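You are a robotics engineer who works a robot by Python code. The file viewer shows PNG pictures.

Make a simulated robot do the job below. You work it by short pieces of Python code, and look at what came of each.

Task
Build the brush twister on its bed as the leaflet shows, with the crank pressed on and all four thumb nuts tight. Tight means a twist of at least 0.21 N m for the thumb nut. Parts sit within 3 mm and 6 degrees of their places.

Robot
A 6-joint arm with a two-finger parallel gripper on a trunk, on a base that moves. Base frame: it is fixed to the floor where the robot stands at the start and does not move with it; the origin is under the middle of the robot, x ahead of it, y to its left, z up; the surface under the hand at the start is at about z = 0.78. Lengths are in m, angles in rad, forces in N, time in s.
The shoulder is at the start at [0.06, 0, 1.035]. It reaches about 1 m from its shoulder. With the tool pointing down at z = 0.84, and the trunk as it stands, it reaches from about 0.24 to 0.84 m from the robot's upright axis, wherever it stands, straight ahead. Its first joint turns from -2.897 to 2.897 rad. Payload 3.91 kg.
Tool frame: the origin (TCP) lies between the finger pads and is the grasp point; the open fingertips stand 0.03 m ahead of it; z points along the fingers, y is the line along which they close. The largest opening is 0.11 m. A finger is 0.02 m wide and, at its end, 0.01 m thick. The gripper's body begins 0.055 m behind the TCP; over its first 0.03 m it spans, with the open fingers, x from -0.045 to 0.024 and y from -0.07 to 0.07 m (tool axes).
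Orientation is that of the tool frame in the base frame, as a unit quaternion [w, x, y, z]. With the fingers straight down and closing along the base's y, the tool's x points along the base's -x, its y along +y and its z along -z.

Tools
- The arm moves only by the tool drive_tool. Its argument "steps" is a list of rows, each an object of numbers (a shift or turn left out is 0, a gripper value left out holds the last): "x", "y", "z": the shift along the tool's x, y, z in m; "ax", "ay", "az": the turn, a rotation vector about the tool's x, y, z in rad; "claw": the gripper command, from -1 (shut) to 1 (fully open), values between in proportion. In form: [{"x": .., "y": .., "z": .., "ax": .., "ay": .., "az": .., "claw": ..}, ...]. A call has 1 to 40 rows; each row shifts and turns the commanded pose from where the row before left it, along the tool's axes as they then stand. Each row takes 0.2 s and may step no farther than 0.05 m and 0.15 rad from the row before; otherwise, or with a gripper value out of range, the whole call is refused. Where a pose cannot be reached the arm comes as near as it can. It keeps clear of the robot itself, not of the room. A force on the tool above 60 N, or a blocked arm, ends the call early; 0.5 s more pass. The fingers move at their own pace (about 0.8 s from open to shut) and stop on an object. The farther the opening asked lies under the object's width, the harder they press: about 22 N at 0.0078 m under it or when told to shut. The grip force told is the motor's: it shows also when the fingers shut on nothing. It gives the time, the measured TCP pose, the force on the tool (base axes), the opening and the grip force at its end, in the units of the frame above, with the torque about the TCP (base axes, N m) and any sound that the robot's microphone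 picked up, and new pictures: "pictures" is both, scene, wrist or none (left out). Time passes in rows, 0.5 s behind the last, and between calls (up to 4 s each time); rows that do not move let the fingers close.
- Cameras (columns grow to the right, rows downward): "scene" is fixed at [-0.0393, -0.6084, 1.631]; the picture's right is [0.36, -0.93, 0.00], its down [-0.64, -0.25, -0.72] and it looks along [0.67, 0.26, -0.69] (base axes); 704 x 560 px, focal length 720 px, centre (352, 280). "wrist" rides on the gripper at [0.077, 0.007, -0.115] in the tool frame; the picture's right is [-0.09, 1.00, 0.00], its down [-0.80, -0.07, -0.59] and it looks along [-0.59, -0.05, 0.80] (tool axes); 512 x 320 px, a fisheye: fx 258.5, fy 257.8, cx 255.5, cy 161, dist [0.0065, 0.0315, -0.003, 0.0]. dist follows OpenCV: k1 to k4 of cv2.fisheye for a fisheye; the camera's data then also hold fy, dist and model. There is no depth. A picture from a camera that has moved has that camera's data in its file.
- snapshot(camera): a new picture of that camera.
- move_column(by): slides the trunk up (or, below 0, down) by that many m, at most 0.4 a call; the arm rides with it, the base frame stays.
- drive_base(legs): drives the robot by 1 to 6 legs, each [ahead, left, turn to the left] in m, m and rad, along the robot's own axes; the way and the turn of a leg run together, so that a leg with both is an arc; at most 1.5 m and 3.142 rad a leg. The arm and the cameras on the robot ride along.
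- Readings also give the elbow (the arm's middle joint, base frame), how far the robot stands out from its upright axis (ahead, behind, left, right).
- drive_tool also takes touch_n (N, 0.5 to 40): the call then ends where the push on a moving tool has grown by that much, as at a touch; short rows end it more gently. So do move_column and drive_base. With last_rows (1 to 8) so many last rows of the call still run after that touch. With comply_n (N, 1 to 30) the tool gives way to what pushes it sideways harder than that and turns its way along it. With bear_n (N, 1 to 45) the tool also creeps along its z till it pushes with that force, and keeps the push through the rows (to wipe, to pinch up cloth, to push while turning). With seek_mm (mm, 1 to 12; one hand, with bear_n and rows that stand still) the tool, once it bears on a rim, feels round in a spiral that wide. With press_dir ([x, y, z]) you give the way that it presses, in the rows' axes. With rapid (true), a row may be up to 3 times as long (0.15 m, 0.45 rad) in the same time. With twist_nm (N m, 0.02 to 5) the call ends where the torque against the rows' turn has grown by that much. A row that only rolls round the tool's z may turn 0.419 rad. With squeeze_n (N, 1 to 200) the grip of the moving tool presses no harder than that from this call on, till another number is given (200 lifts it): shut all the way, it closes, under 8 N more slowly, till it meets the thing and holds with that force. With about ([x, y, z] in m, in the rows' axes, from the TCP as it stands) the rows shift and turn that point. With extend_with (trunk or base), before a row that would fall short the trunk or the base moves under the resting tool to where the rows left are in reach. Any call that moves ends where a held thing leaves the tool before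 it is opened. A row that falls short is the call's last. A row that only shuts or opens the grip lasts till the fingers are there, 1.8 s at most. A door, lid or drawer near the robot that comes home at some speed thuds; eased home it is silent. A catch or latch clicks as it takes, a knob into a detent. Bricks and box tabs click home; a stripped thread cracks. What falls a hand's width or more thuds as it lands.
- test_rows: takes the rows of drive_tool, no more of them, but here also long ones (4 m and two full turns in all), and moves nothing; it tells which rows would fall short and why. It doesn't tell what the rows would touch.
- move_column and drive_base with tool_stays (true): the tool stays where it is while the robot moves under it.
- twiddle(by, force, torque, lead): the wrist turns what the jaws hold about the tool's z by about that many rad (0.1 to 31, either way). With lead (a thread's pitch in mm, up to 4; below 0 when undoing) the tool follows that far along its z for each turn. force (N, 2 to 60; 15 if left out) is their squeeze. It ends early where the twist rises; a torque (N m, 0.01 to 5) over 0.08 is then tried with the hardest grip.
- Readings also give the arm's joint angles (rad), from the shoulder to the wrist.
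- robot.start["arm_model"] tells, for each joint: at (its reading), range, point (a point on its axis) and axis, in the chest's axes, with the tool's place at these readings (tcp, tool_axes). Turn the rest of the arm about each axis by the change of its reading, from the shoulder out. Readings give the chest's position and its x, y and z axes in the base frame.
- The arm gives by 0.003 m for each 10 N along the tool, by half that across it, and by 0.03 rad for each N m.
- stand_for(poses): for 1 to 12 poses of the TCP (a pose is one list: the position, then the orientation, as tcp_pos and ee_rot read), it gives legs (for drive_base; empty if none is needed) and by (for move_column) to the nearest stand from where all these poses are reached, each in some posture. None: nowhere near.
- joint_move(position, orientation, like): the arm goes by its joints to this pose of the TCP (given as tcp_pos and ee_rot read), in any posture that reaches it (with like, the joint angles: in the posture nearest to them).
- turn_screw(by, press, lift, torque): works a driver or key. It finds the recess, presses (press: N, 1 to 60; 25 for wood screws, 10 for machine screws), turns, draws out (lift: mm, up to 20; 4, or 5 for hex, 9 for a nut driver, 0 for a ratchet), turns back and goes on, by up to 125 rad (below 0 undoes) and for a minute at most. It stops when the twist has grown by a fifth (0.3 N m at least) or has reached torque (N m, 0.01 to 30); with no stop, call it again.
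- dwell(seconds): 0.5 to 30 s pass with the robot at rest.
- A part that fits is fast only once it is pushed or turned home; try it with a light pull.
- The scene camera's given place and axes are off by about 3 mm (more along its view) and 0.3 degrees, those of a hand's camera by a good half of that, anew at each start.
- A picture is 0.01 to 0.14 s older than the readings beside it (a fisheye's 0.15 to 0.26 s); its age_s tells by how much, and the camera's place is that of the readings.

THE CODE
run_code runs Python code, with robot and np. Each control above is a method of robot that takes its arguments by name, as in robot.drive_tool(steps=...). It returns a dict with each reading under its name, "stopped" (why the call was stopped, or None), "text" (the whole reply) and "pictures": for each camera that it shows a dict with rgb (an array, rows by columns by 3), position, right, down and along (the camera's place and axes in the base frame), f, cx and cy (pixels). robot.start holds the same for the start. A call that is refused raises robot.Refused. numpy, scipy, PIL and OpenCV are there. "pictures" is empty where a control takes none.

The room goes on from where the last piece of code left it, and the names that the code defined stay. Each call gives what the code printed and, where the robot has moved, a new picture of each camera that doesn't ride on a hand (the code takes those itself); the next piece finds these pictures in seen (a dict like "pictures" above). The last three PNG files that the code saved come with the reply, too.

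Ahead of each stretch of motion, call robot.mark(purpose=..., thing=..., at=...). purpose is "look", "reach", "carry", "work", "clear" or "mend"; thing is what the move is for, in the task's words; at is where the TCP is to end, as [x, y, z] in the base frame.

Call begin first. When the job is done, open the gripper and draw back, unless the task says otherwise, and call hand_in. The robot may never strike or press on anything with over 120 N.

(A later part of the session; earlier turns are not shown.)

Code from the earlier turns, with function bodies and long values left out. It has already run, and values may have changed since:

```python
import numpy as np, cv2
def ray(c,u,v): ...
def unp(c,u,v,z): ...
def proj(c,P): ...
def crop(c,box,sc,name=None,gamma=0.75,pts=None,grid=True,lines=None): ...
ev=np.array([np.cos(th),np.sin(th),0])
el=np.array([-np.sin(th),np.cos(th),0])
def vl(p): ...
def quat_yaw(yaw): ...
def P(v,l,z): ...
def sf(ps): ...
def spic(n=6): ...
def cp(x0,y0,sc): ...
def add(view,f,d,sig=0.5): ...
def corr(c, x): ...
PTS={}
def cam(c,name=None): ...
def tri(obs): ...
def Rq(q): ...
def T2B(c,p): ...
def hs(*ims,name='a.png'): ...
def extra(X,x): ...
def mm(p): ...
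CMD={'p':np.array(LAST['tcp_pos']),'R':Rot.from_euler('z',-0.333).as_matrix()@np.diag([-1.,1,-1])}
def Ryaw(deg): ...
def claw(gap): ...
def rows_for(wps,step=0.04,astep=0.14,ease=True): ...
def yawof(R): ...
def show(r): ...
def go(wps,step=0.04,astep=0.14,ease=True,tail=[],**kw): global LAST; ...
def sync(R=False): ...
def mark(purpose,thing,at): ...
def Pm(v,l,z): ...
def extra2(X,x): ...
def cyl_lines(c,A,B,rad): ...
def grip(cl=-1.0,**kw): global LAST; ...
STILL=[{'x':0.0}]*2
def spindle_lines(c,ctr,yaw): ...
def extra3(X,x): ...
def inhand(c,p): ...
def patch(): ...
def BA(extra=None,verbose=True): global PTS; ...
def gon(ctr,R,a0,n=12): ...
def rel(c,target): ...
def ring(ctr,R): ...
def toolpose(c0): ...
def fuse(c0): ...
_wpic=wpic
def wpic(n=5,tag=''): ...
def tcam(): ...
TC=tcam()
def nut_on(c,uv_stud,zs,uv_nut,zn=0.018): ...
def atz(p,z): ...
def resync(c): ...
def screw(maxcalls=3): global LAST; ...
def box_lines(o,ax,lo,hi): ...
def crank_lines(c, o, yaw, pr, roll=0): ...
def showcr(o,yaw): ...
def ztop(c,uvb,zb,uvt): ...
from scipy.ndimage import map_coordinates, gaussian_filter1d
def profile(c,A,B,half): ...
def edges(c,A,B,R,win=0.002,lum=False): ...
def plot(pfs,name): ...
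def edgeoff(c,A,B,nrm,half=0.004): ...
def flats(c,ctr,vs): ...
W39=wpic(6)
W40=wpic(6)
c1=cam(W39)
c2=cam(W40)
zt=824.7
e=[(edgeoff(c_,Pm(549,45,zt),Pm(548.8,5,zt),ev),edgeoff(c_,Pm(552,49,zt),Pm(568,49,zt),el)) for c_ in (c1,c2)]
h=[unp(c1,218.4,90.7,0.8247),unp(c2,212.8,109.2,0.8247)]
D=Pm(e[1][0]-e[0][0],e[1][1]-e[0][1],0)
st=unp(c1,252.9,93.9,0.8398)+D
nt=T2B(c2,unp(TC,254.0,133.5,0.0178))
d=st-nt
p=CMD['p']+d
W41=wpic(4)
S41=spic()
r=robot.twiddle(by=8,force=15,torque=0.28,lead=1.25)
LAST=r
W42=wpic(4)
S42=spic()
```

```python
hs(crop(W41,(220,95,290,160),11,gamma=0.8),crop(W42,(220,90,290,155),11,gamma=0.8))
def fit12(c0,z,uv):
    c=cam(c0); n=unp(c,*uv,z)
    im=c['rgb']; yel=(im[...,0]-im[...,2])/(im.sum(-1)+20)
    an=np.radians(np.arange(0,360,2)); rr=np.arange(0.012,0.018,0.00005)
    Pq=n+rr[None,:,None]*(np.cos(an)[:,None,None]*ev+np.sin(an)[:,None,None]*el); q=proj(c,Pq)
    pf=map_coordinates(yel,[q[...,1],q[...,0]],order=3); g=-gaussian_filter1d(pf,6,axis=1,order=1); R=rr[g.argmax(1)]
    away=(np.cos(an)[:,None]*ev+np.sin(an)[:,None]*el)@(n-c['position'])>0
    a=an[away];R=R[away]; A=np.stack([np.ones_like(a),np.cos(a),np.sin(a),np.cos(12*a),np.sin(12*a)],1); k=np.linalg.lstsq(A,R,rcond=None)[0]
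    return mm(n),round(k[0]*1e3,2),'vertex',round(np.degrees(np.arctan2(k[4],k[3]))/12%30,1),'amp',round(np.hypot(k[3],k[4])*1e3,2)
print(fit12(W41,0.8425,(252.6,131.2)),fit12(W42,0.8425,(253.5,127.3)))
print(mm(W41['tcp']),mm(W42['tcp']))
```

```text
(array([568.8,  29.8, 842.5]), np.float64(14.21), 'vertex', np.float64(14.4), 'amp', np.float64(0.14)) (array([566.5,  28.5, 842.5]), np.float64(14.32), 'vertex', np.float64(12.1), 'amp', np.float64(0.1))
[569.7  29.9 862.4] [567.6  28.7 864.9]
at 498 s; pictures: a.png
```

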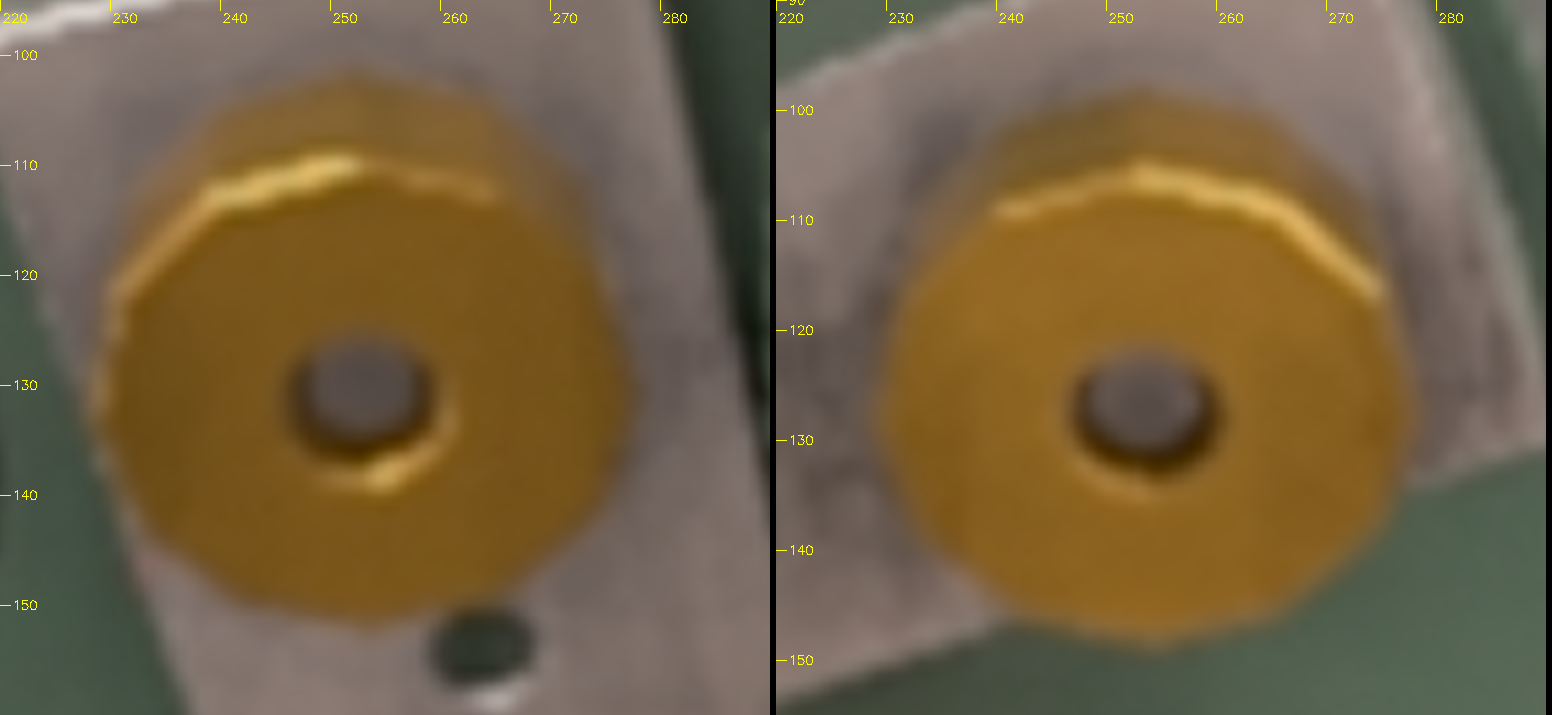

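```python
import inspect
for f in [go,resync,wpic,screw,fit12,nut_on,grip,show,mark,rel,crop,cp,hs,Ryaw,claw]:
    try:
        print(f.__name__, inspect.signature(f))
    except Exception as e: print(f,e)
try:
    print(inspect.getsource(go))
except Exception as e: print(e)
W43=wpic(3)
print(mm(W43['tcp']), W43['q'], W43.keys())
from PIL import Image
Image.fromarray(W43['rgb']).resize((1536,960),Image.LANCZOS).save('w43.png')
S43=spic(2)
Image.fromarray(S43['rgb']).resize((1408,1120),Image.LANCZOS).save('s43.png')
print(LAST['text'] if isinstance(LAST,dict) and 'text' in LAST else LAST)
```

```text
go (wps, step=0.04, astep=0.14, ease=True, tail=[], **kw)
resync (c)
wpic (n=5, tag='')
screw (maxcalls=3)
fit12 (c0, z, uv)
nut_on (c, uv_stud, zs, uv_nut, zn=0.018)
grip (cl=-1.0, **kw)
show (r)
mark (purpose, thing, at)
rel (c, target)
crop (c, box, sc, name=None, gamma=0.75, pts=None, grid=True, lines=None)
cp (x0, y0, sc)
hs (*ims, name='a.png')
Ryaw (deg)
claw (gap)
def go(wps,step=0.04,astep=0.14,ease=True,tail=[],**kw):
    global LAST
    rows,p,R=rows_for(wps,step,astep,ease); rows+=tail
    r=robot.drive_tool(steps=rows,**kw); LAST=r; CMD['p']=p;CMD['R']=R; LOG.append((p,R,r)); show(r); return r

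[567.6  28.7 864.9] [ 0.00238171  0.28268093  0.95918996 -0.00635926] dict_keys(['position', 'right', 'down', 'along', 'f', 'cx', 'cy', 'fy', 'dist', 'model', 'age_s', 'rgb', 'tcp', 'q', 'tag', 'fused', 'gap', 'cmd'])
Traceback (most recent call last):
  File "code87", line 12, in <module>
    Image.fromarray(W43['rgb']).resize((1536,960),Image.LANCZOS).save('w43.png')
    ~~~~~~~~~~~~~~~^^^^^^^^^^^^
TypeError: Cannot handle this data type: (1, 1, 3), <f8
at 498 s; pictures: none, as the robot has not moved
```

```python
def sv(c,name,sc=3):
    a=np.clip(c['rgb'],0,255).astype(np.uint8)
    Image.fromarray(a).resize((int(a.shape[1]*sc),int(a.shape[0]*sc)),Image.LANCZOS).save(name)
sv(W43,'w43.png')
S43=spic(2); sv(S43,'s43.png',2)
print(LAST['text'])
```

```text
t: 498.1
tcp_pos: [0.5553, -0.1191, 0.8655]
ee_rot: [0.003, 0.282, 0.959, -0.006]
force: [0.2, 0.1, 0.1]
mean force: [0.06, -0.39, -0.23]
wrist_torque: [0.01, -0.01, -0.02]
finger_gap: 0.0457
gripper_force: 0.1
joint angles: [-0.977, 0.756, 0.0, 1.707, -0.019, 0.684, 1.232]
elbow: [0.3634, -0.1767, 1.3811]
trunk travel left (down, up): [-0.45, 0.09]
robot x, y, heading: [0.108, -0.3145, -0.333]
stands out: [0.414, 0.28, 0.431, 0.28]
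chest position: [0.1035, -0.3126, 1.0359]
chest axes: [[0.9452, -0.3264, -0.0005], [0.3264, 0.9452, -0.0014], [0.001, 0.0011, 1.0]]
fingers rolled: 7.994
strokes: 4
at 498 s; pictures: w43.png, s43.png
```

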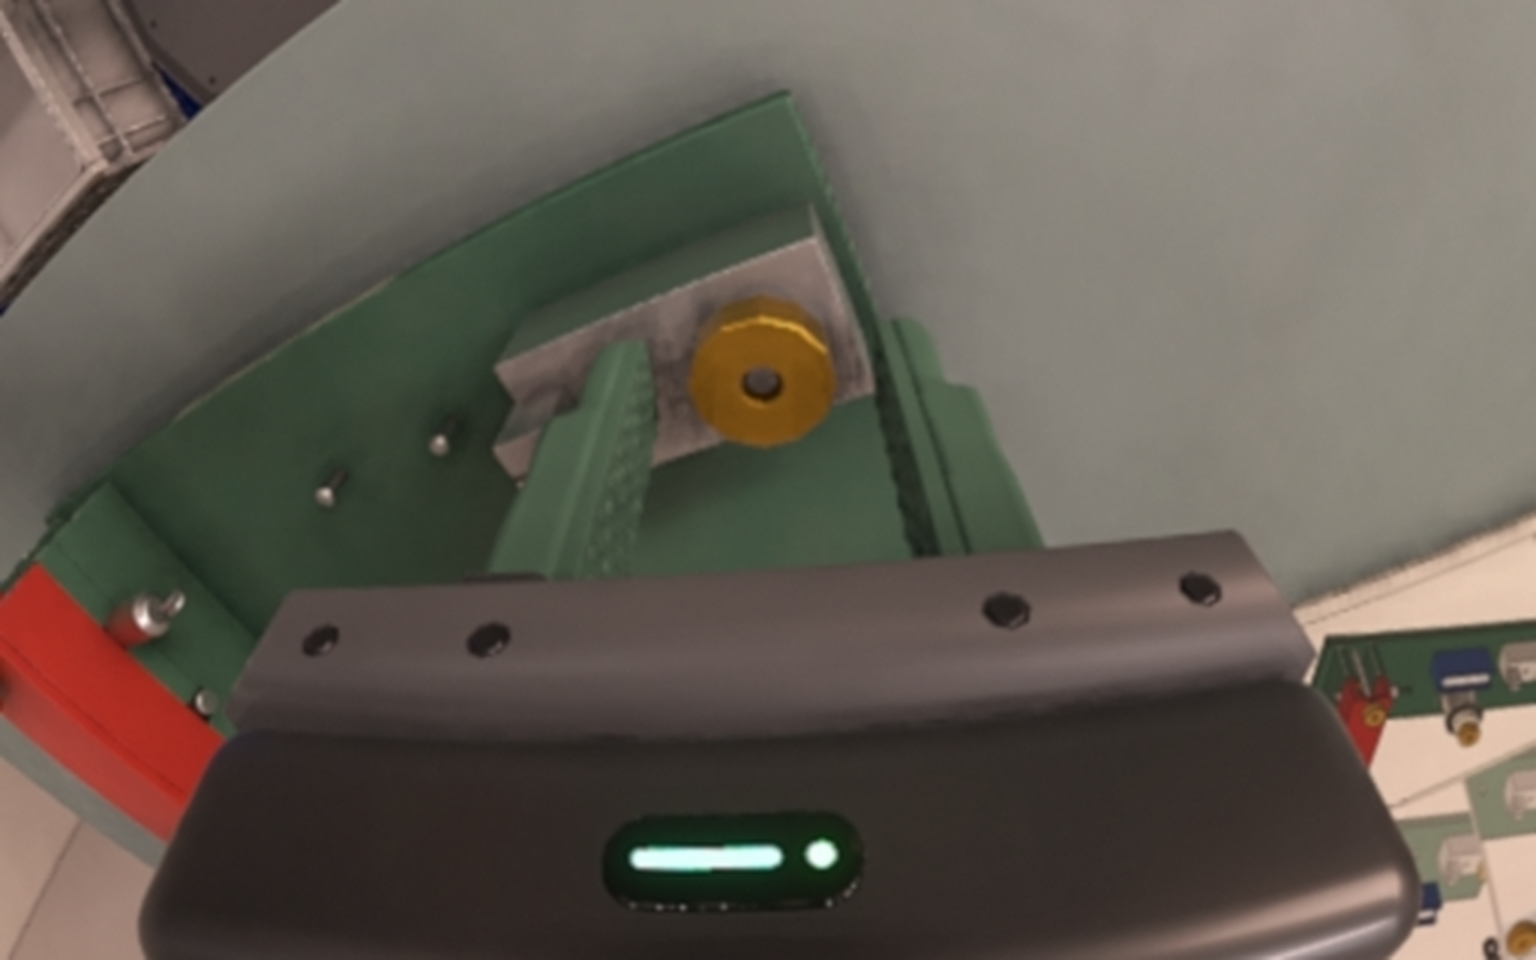

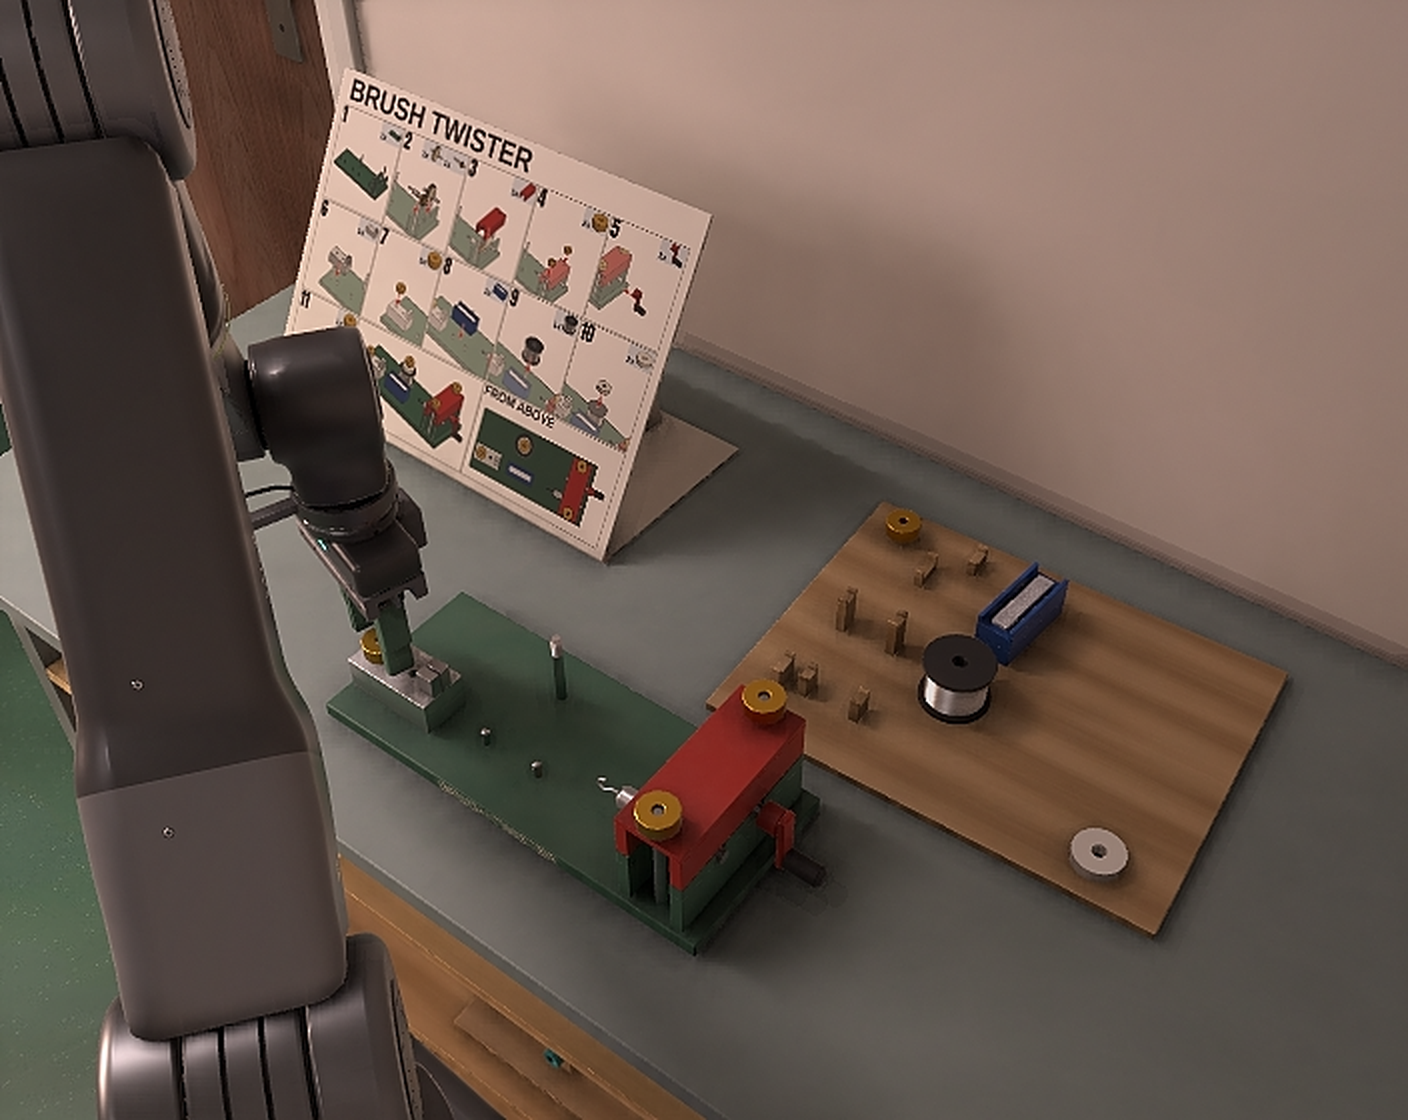

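```python
c=cam(W43)
print(fit12(W43,0.8425,(761/3-0.33,381/3-0.33)))
o=crop(c,(200,80,320,170),10,'a.png',lines=[ring(Pm(569.2,29.5,842.6),0.0145),ring(Pm(569.2,29.5,824.7),0.0145),ring(Pm(569.2,29.5,842.6),0.004)])
print(unp(TC,253.5,126.8,0.0223))
```

```text
(array([566.1,  28.6, 842.5]), np.float64(14.35), 'vertex', np.float64(10.2), 'amp', np.float64(0.07))
[ 0.00157692 -0.00025043  0.0223    ]
at 498 s; pictures: a.png
```

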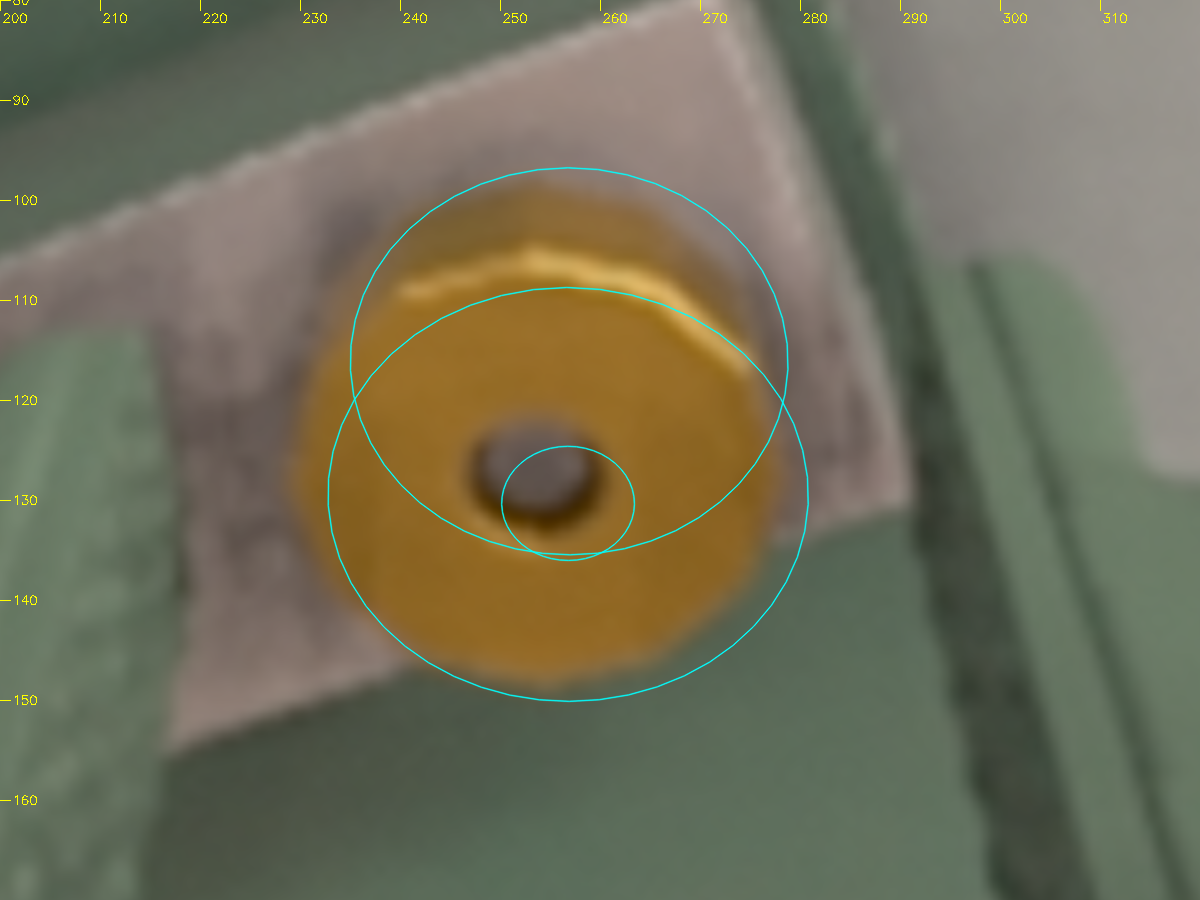

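```python
print({k:(mm(v) if np.shape(v)==(3,) else v) for k,v in PTS.items()})
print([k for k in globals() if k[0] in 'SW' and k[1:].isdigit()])
c=cam(W43)
pts=[Pm(568.2,-69.6,806.6),Pm(567.9,-119.9,806.6)]
a=crop(c,(80,120,180,190),8,pts=pts)
s=cam(S43)
b=crop(s,(150,280,310,400),5,pts=pts+[Pm(634.9,-86.3,859.6)])
hs(a,b)
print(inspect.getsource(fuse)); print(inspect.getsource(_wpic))
```

```text
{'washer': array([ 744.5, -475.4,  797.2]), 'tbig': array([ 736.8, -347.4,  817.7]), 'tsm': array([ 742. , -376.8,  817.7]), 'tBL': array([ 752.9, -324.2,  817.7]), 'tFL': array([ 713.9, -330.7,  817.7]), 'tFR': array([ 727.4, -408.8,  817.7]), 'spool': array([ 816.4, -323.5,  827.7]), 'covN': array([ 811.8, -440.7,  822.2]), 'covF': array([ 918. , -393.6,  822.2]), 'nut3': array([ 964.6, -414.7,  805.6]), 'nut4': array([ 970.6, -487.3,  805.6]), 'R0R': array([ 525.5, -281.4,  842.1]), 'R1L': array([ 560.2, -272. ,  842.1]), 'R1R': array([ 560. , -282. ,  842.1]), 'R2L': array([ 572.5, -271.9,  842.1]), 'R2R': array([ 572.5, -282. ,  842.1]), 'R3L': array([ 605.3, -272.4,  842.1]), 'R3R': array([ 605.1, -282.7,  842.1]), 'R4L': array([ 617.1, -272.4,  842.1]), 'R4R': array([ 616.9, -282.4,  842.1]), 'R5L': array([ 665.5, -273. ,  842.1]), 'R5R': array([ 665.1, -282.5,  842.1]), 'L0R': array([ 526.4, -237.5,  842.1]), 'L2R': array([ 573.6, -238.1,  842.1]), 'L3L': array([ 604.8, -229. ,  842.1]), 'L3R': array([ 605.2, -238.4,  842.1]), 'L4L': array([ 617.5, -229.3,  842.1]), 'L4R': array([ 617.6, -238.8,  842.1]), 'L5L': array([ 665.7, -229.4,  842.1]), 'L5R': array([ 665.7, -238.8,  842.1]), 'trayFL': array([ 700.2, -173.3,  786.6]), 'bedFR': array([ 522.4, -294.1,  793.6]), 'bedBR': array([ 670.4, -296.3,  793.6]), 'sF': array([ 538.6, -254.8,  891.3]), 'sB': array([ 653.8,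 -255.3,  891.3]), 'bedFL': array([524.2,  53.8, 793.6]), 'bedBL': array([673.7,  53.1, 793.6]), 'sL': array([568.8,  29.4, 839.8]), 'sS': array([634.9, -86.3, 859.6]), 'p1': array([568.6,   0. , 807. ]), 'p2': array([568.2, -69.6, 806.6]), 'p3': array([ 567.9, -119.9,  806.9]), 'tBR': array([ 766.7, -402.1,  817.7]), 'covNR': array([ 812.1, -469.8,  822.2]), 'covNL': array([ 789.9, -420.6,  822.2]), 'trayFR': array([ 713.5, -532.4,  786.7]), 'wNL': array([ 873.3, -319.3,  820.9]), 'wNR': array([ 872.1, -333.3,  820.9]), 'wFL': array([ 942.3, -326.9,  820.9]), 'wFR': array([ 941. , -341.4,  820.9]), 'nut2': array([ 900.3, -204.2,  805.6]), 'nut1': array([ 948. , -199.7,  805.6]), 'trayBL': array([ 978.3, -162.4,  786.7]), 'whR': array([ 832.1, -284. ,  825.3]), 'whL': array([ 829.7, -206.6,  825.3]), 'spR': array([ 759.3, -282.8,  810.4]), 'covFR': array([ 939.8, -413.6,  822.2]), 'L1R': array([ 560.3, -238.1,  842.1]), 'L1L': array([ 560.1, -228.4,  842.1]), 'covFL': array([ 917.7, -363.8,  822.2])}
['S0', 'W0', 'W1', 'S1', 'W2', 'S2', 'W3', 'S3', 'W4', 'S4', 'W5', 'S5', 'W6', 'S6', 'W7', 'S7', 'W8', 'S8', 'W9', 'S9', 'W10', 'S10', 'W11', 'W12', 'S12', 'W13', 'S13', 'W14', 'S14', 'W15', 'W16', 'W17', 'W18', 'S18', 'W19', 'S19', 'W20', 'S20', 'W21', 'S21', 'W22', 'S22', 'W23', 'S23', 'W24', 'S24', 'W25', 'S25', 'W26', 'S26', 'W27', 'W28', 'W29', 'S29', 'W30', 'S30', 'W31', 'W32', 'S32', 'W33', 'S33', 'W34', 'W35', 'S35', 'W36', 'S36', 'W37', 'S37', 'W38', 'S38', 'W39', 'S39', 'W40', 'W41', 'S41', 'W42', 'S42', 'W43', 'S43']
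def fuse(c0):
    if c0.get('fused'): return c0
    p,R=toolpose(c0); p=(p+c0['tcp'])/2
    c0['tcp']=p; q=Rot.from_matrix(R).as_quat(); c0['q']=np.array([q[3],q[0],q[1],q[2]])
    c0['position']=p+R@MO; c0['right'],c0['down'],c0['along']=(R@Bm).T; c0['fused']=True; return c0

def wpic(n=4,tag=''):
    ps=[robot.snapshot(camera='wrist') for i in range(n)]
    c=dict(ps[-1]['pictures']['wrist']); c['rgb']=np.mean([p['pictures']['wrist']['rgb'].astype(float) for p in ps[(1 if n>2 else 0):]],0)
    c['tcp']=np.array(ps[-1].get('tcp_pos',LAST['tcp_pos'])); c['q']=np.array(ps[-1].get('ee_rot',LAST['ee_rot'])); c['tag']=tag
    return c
at 498 s; pictures: a.png
```

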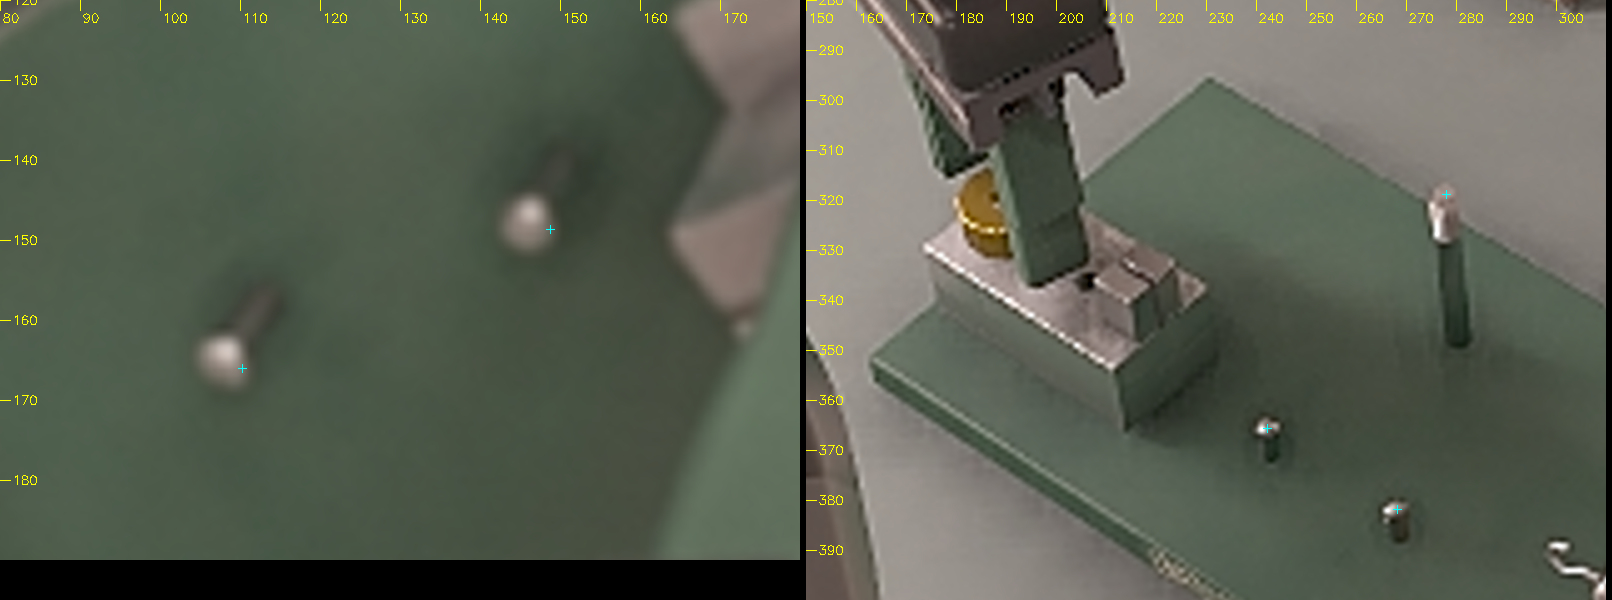

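```python
resync(W43)
n_t=unp(TC,253.5,126.8,0.0223); print(n_t, unp(TC,253.8,132.3,0.018))
tgt=T2B(W43,[n_t[0]*0.8,n_t[1],0.0053])
mark('reach','tailstock thumb nut',tgt)
r=go([(tgt,Ryaw(-4),claw(0.038))],tail=STILL,touch_n=6)
W44=wpic(3); print(mm(W44['tcp']))
crop(cam(W44),(190,80,330,180),9,'a.png')
```

```text
[ 0.00157692 -0.00025043  0.0223    ] [ 0.00024055 -0.00017914  0.018     ]
t 499.1 stop: None | tcp [567.8  30.  859.7] cmd [566.4  28.8 859.6] yaw -4.00 tilt [0.09 0.24] F [ 0.2 -0.5  0.3] T [-0.02  0.   -0.01] gap 0.0375 gf 0.0
   > mean force: [0.29, 0.24, 0.35]
   > joints allow a turn about the tool's z of: [1.92, -3.84]
[568.   30.4 859.7]
at 499 s; pictures: scene, a.png
```

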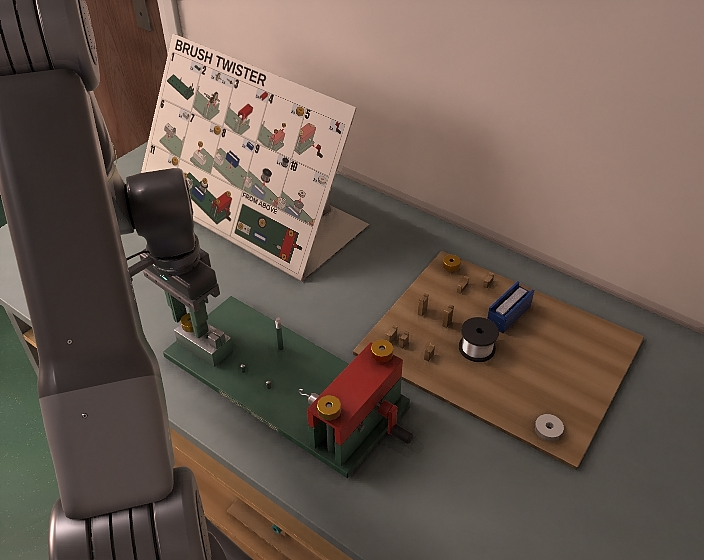

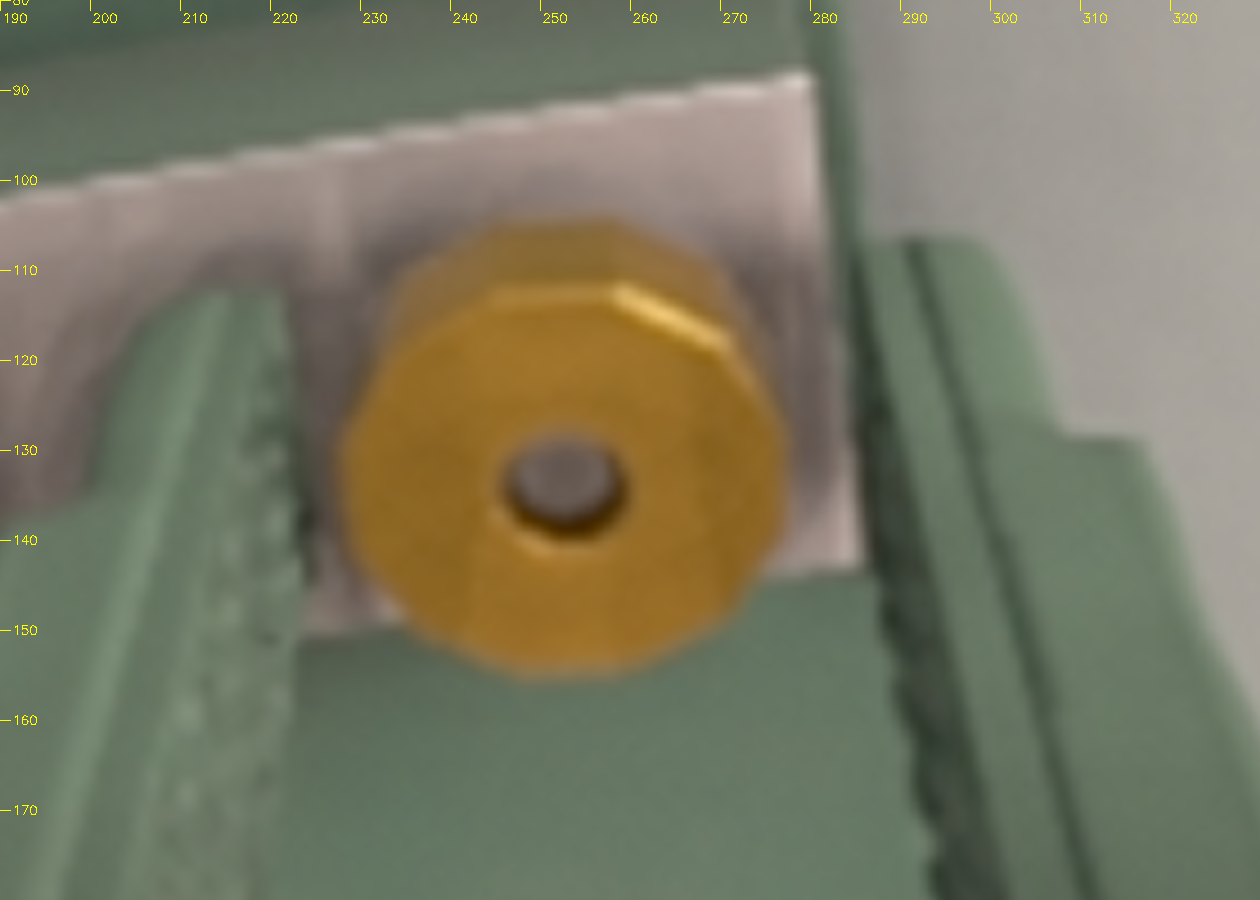

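```python
mark('work','tailstock thumb nut',W44['tcp'])
r=robot.drive_tool(steps=[{'claw':-1},{},{}],squeeze_n=200); LAST=r; show(r); T0=np.array(r['wrist_torque']); y0=yawof(Rq(r['ee_rot']))
r=robot.drive_tool(steps=[{'az':0.015}]*24,twist_nm=0.26); LAST=r; show(r); print(r['wrist_torque'],T0,yawof(Rq(r['ee_rot']))-y0)
W45=wpic(3); crop(cam(W45),(190,80,330,180),9,'a.png')
```

```text
t 500.2 stop: None | tcp [567.8  28.6 859.3] cmd [566.4  28.8 859.6] yaw -4.11 tilt [0.22 0.14] F [ 1.2 -2.3  1.9] T [-0.05 -0.01  0.  ] gap 0.0283 gf 22.3
   > mean force: [0.37, -1.49, 1.12]
   > joints allow a turn about the tool's z of: [1.92, -3.84]
t 502.1 stop: stopped in row 4: the torque grew by the amount asked; the commanded pose is now the measured one | tcp [567.7  28.8 859.3] cmd [566.4  28.8 859.6] yaw -6.45 tilt [0.23 0.02] F [ 0.8 -1.7  0.7] T [ 0.01 -0.06  0.  ] gap 0.0283 gf 22.1
   > joints allow a turn about the tool's z of: [1.92, -4.014]
   > stopped in row 4: the torque grew by the amount asked; the commanded pose is now the measured one
[-0.01, -0.06, 0.0] [-0.05  0.    0.  ] -2.337359682725203
at 502 s; pictures: scene, a.png
```

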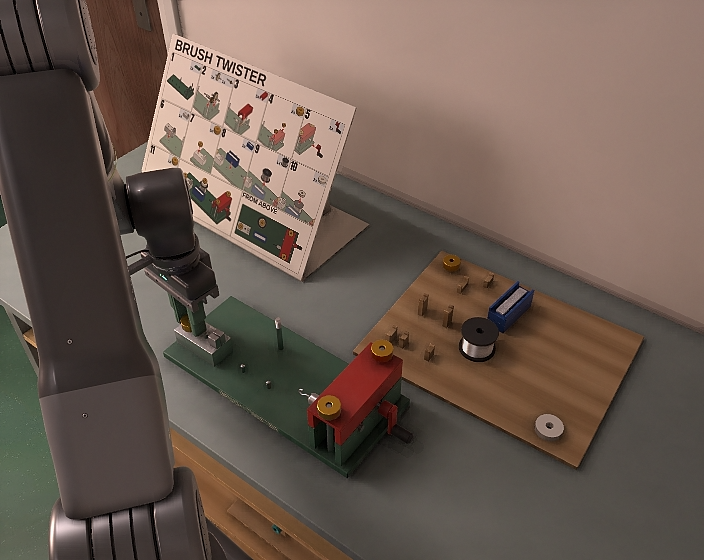

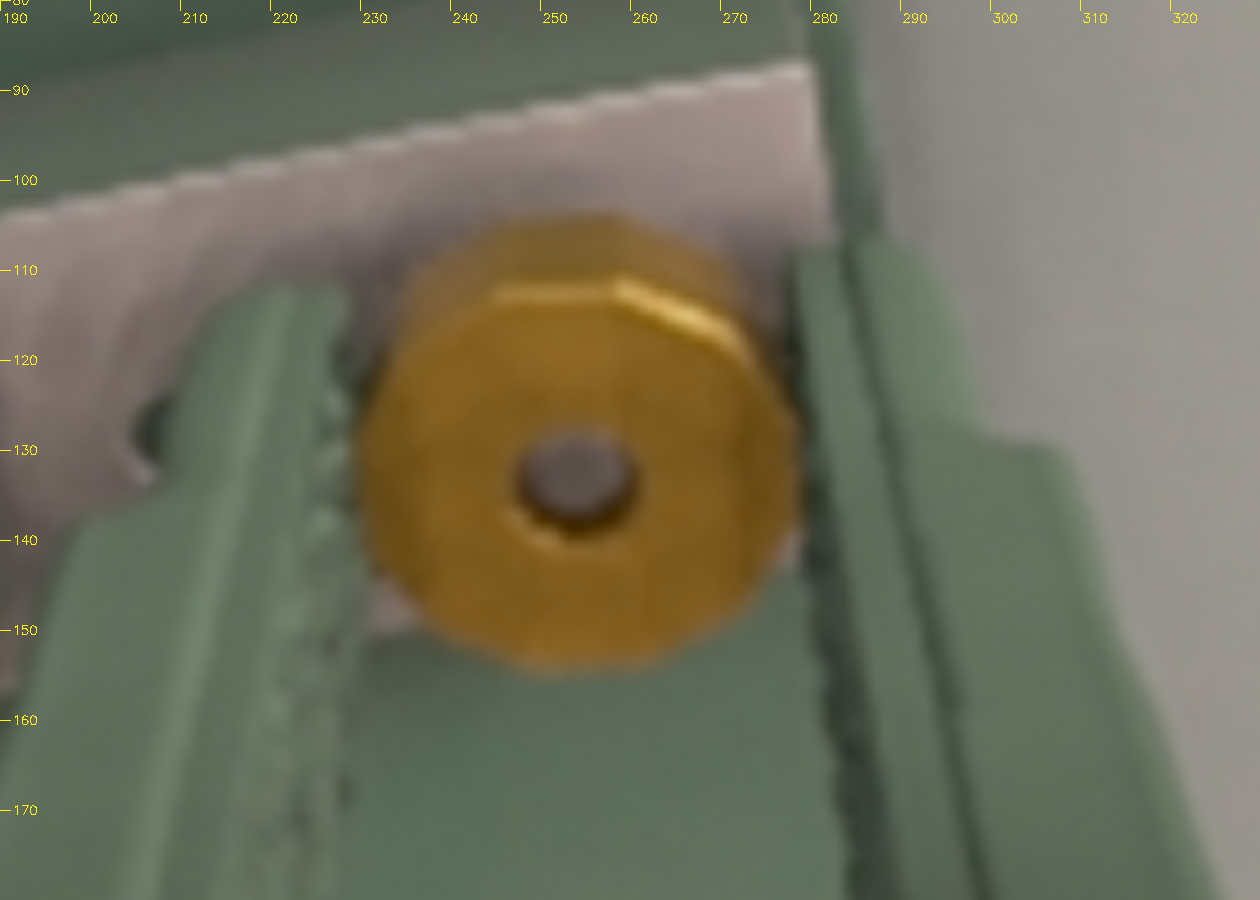

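```python
S45=spic(8)
s=cam(S45)
a=crop(s,(228,190,318,270),9,gamma=0.8)
b=crop(s,(475,270,545,340),10,gamma=0.6)
hs(a,b)
o=crop(s,(195,125,335,235),10,'b.png',gamma=0.9)
```

```text
at 502 s; pictures: a.png, b.png
```

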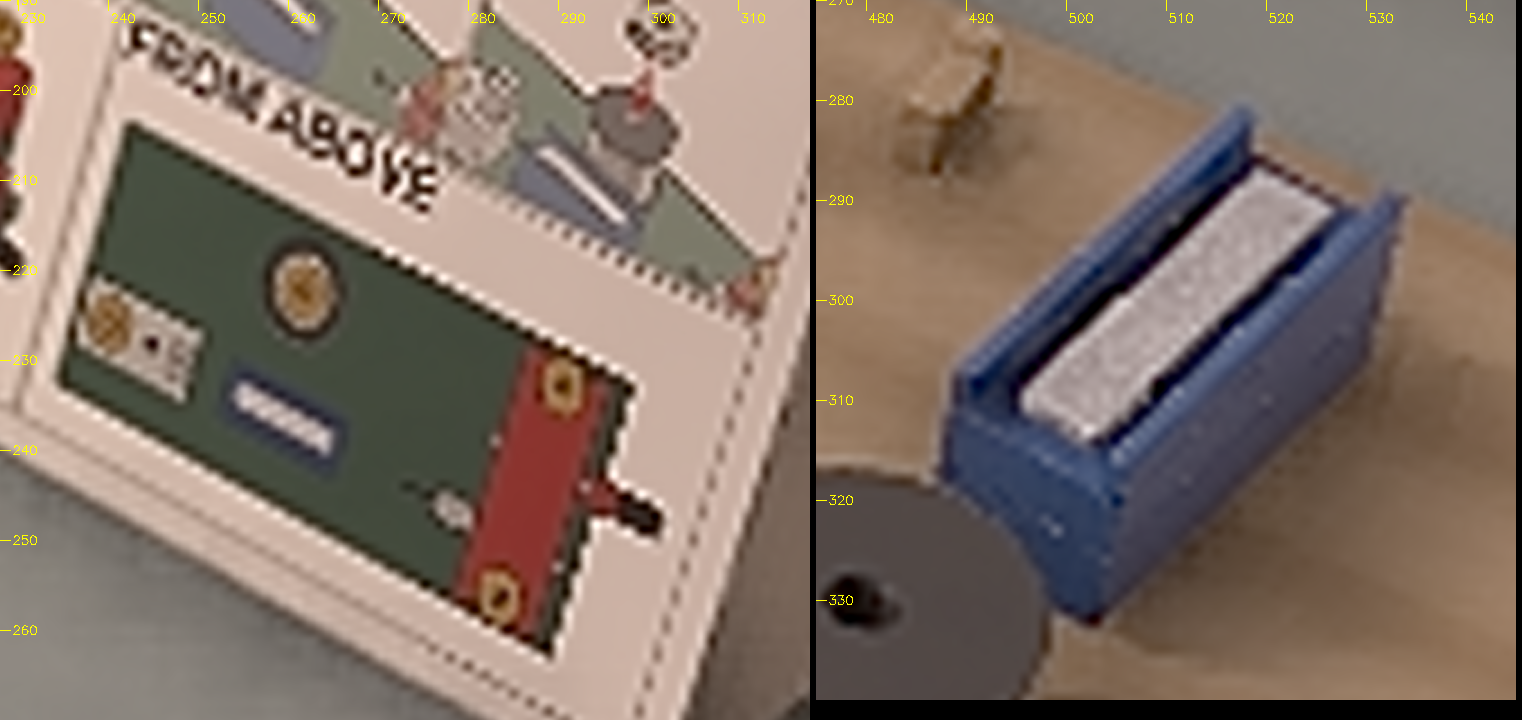

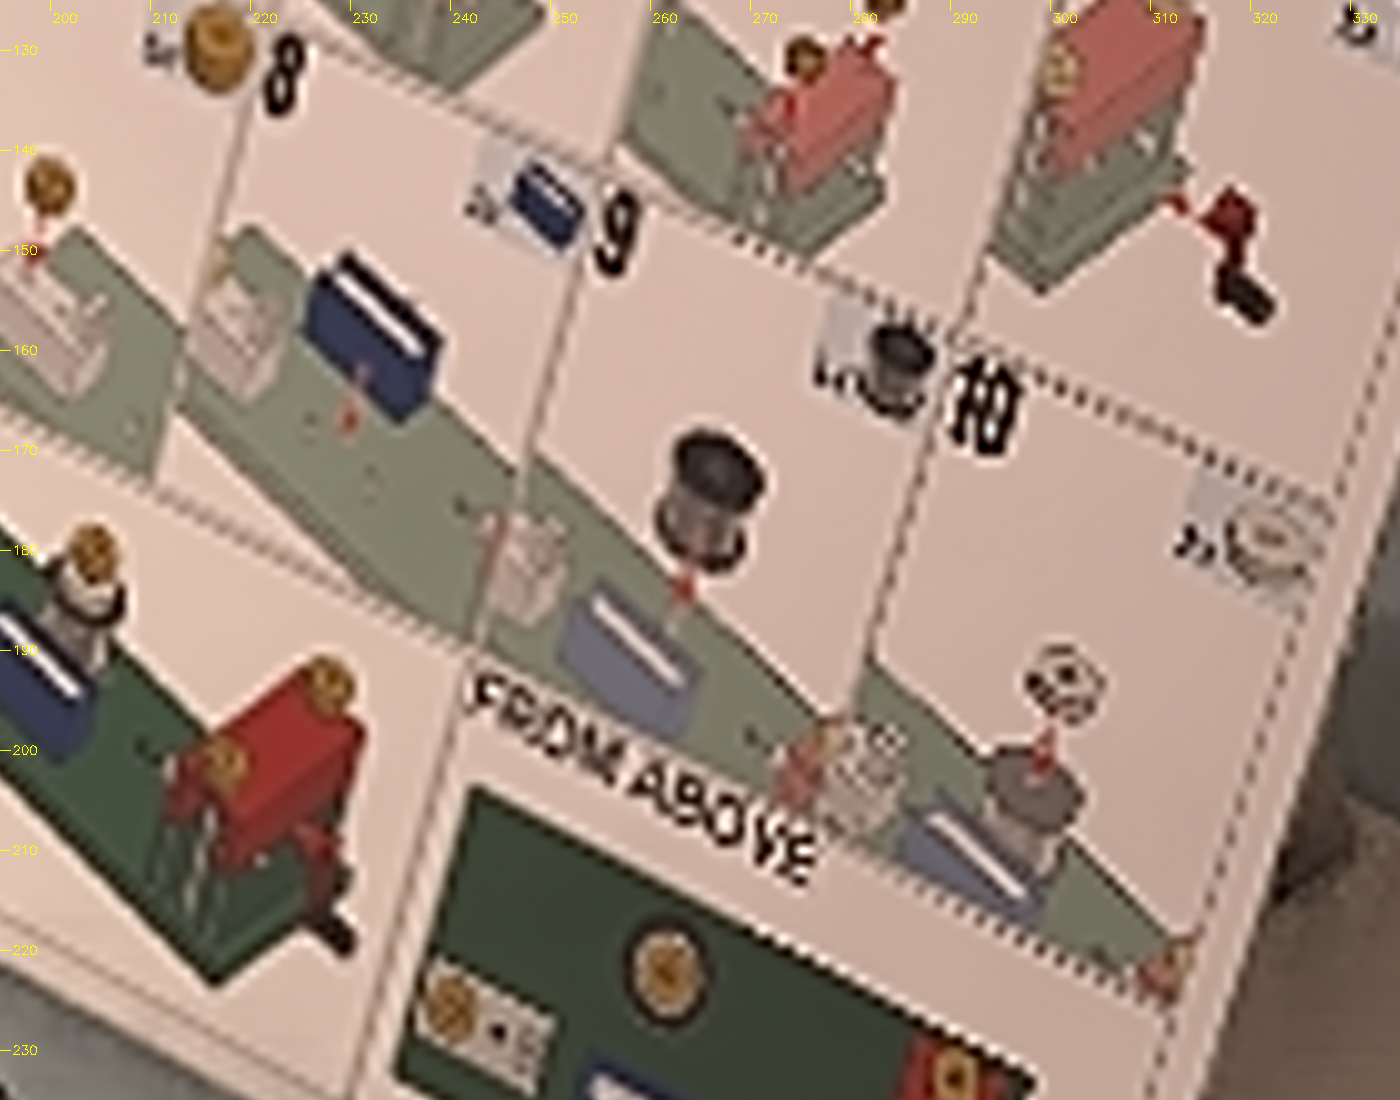

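```python
f=cp(228,190,9)
src=np.float32([f(127,119),f(636,384),f(551,659),f(55,383)])
vlp=np.float32([(673.7,53.1),(671.4,-296.3),(522.4,-295.1),(524.2,53.8)])
H=cv2.getPerspectiveTransform(src,vlp)
for nm,p in dict(strip=(283,418),stripL=(235,394),stripR=(331,442),spool=(303,290),tnut=(108,322),thole=(151,343),nF=(497,598),nB=(563,385)).items():
    q=H@np.array([*f(*p),1]); print(nm,(q[:2]/q[2]).round(1))
# tray size
ty=np.radians(-6.5); ax=[np.cos(ty)*ev+np.sin(ty)*el,-np.sin(ty)*ev+np.cos(ty)*el,np.array([0,0,1.])]
o=Pm(907.2,-330.2,786.6)
f=cp(475,270,10)
for nm,p in dict(wallNL=(958-816,365),wallNR=(1117-816,472),wallFL=(1243-816,108),wallFR=(1397-816,197)).items():
    print(nm,[mm(unp(s,*f(*p),z)) for z in (0.826,0.829,0.832)])
for nm,p in dict(botNR=(1095-816,626),botFR=(1373-816,362)).items(): print(nm,mm(unp(s,*f(*p),0.7866)))
L=box_lines(o,ax,(-0.04,-0.016,0),(0.04,0.016,0.042))
crop(s,(475,270,545,340),12,'a.png',gamma=0.6,lines=L)
```

```text
strip [567.9 -96. ]
stripL [567.  -62.3]
stripR [ 568.8 -129.3]
spool [634.8 -86.2]
tnut [568.9  30.2]
thole [569.9  -0.9]
nF [ 537.2 -253.8]
nB [ 653.6 -255.4]
wallNL [array([ 870.1, -310.8,  826. ]), array([ 867.3, -311.8,  829. ]), array([ 864.5, -312.9,  832. ])]
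wallNR [array([ 864.3, -341.2,  826. ]), array([ 861.6, -342.1,  829. ]), array([ 858.8, -343.1,  832. ])]
wallFL [array([ 947.9, -320.3,  826. ]), array([ 944.8, -321.3,  829. ]), array([ 941.7, -322.3,  832. ])]
wallFR [array([ 944. , -349.2,  826. ]), array([ 940.9, -350.1,  829. ]), array([ 937.8, -351. ,  832. ])]
botNR [ 869.2 -341.3  786.6]
botFR [ 947.3 -350.8  786.6]
at 502 s; pictures: a.png
```

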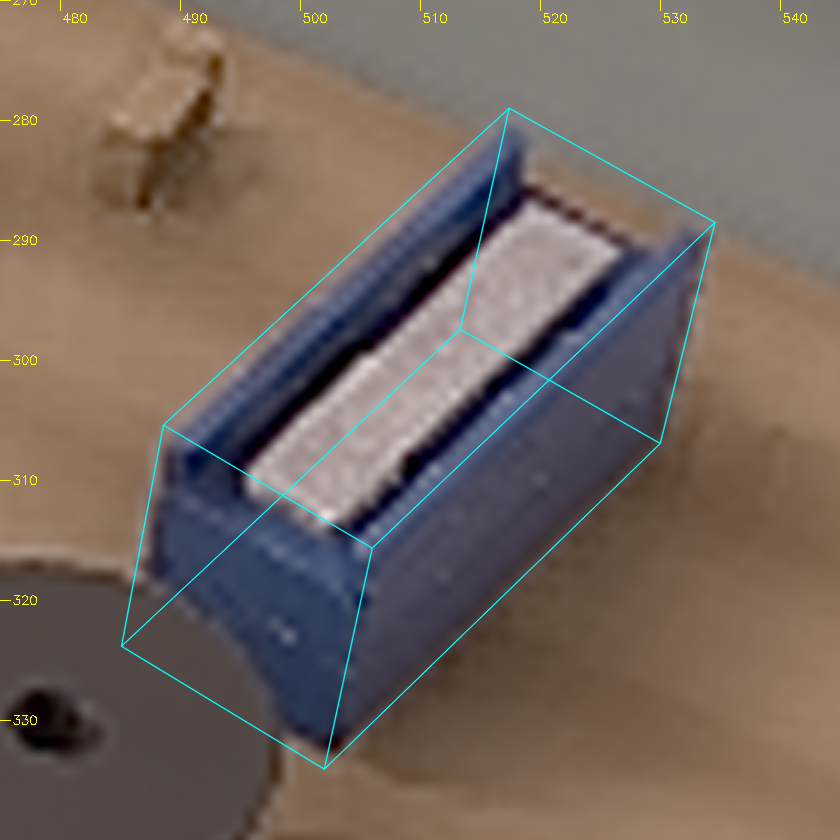

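```python
resync(W45)
p=W45['tcp']
mark('clear','tailstock thumb nut',atz(p,0.90))
r=grip(claw(0.044))
mark('reach','bristle tray',Pm(907.2,-330.2,876))
r=go([(atz(p,0.895),None,None),(Pm(600,-5,925),None,claw(0.050)),(Pm(870,-291,915),Ryaw(-6.5),None),(Pm(907.2,-330.2,876),Ryaw(-6.5),None)],tail=STILL)
W46=wpic(4); c=cam(W46)
L=box_lines(o,ax,(-0.04,-0.016,0),(0.04,0.016,0.039))
crop(c,(170,30,340,200),6,'a.png',gamma=0.6,lines=L)
crop(c,(170,30,340,200),6,'b.png',gamma=0.6)
```

```text
t 502.9 stop: None | tcp [566.4  30.5 860. ] cmd [567.9  29.4 859.6] yaw -6.45 tilt [ 0.24 -0.1 ] F [ 0.3 -0.3 -0.2] T [-0.02 -0.04 -0.02] gap 0.0443 gf 0.1
   > mean force: [0.06, -0.61, -0.57]
   > joints allow a turn about the tool's z of: [1.92, -4.014]
t 507.2 stop: None | tcp [ 907.4 -329.7  875.4] cmd [ 907.2 -330.2  876. ] yaw -6.45 tilt [0.21 0.25] F [ 0.1 -0.7 -1. ] T [-0.01 -0.03 -0.02] gap 0.0506 gf 0.0
   > mean force: [0.29, -0.17, -0.2]
   > joints allow a turn about the tool's z of: [2.793, -3.142]
at 507 s; pictures: scene, a.png, b.png
```

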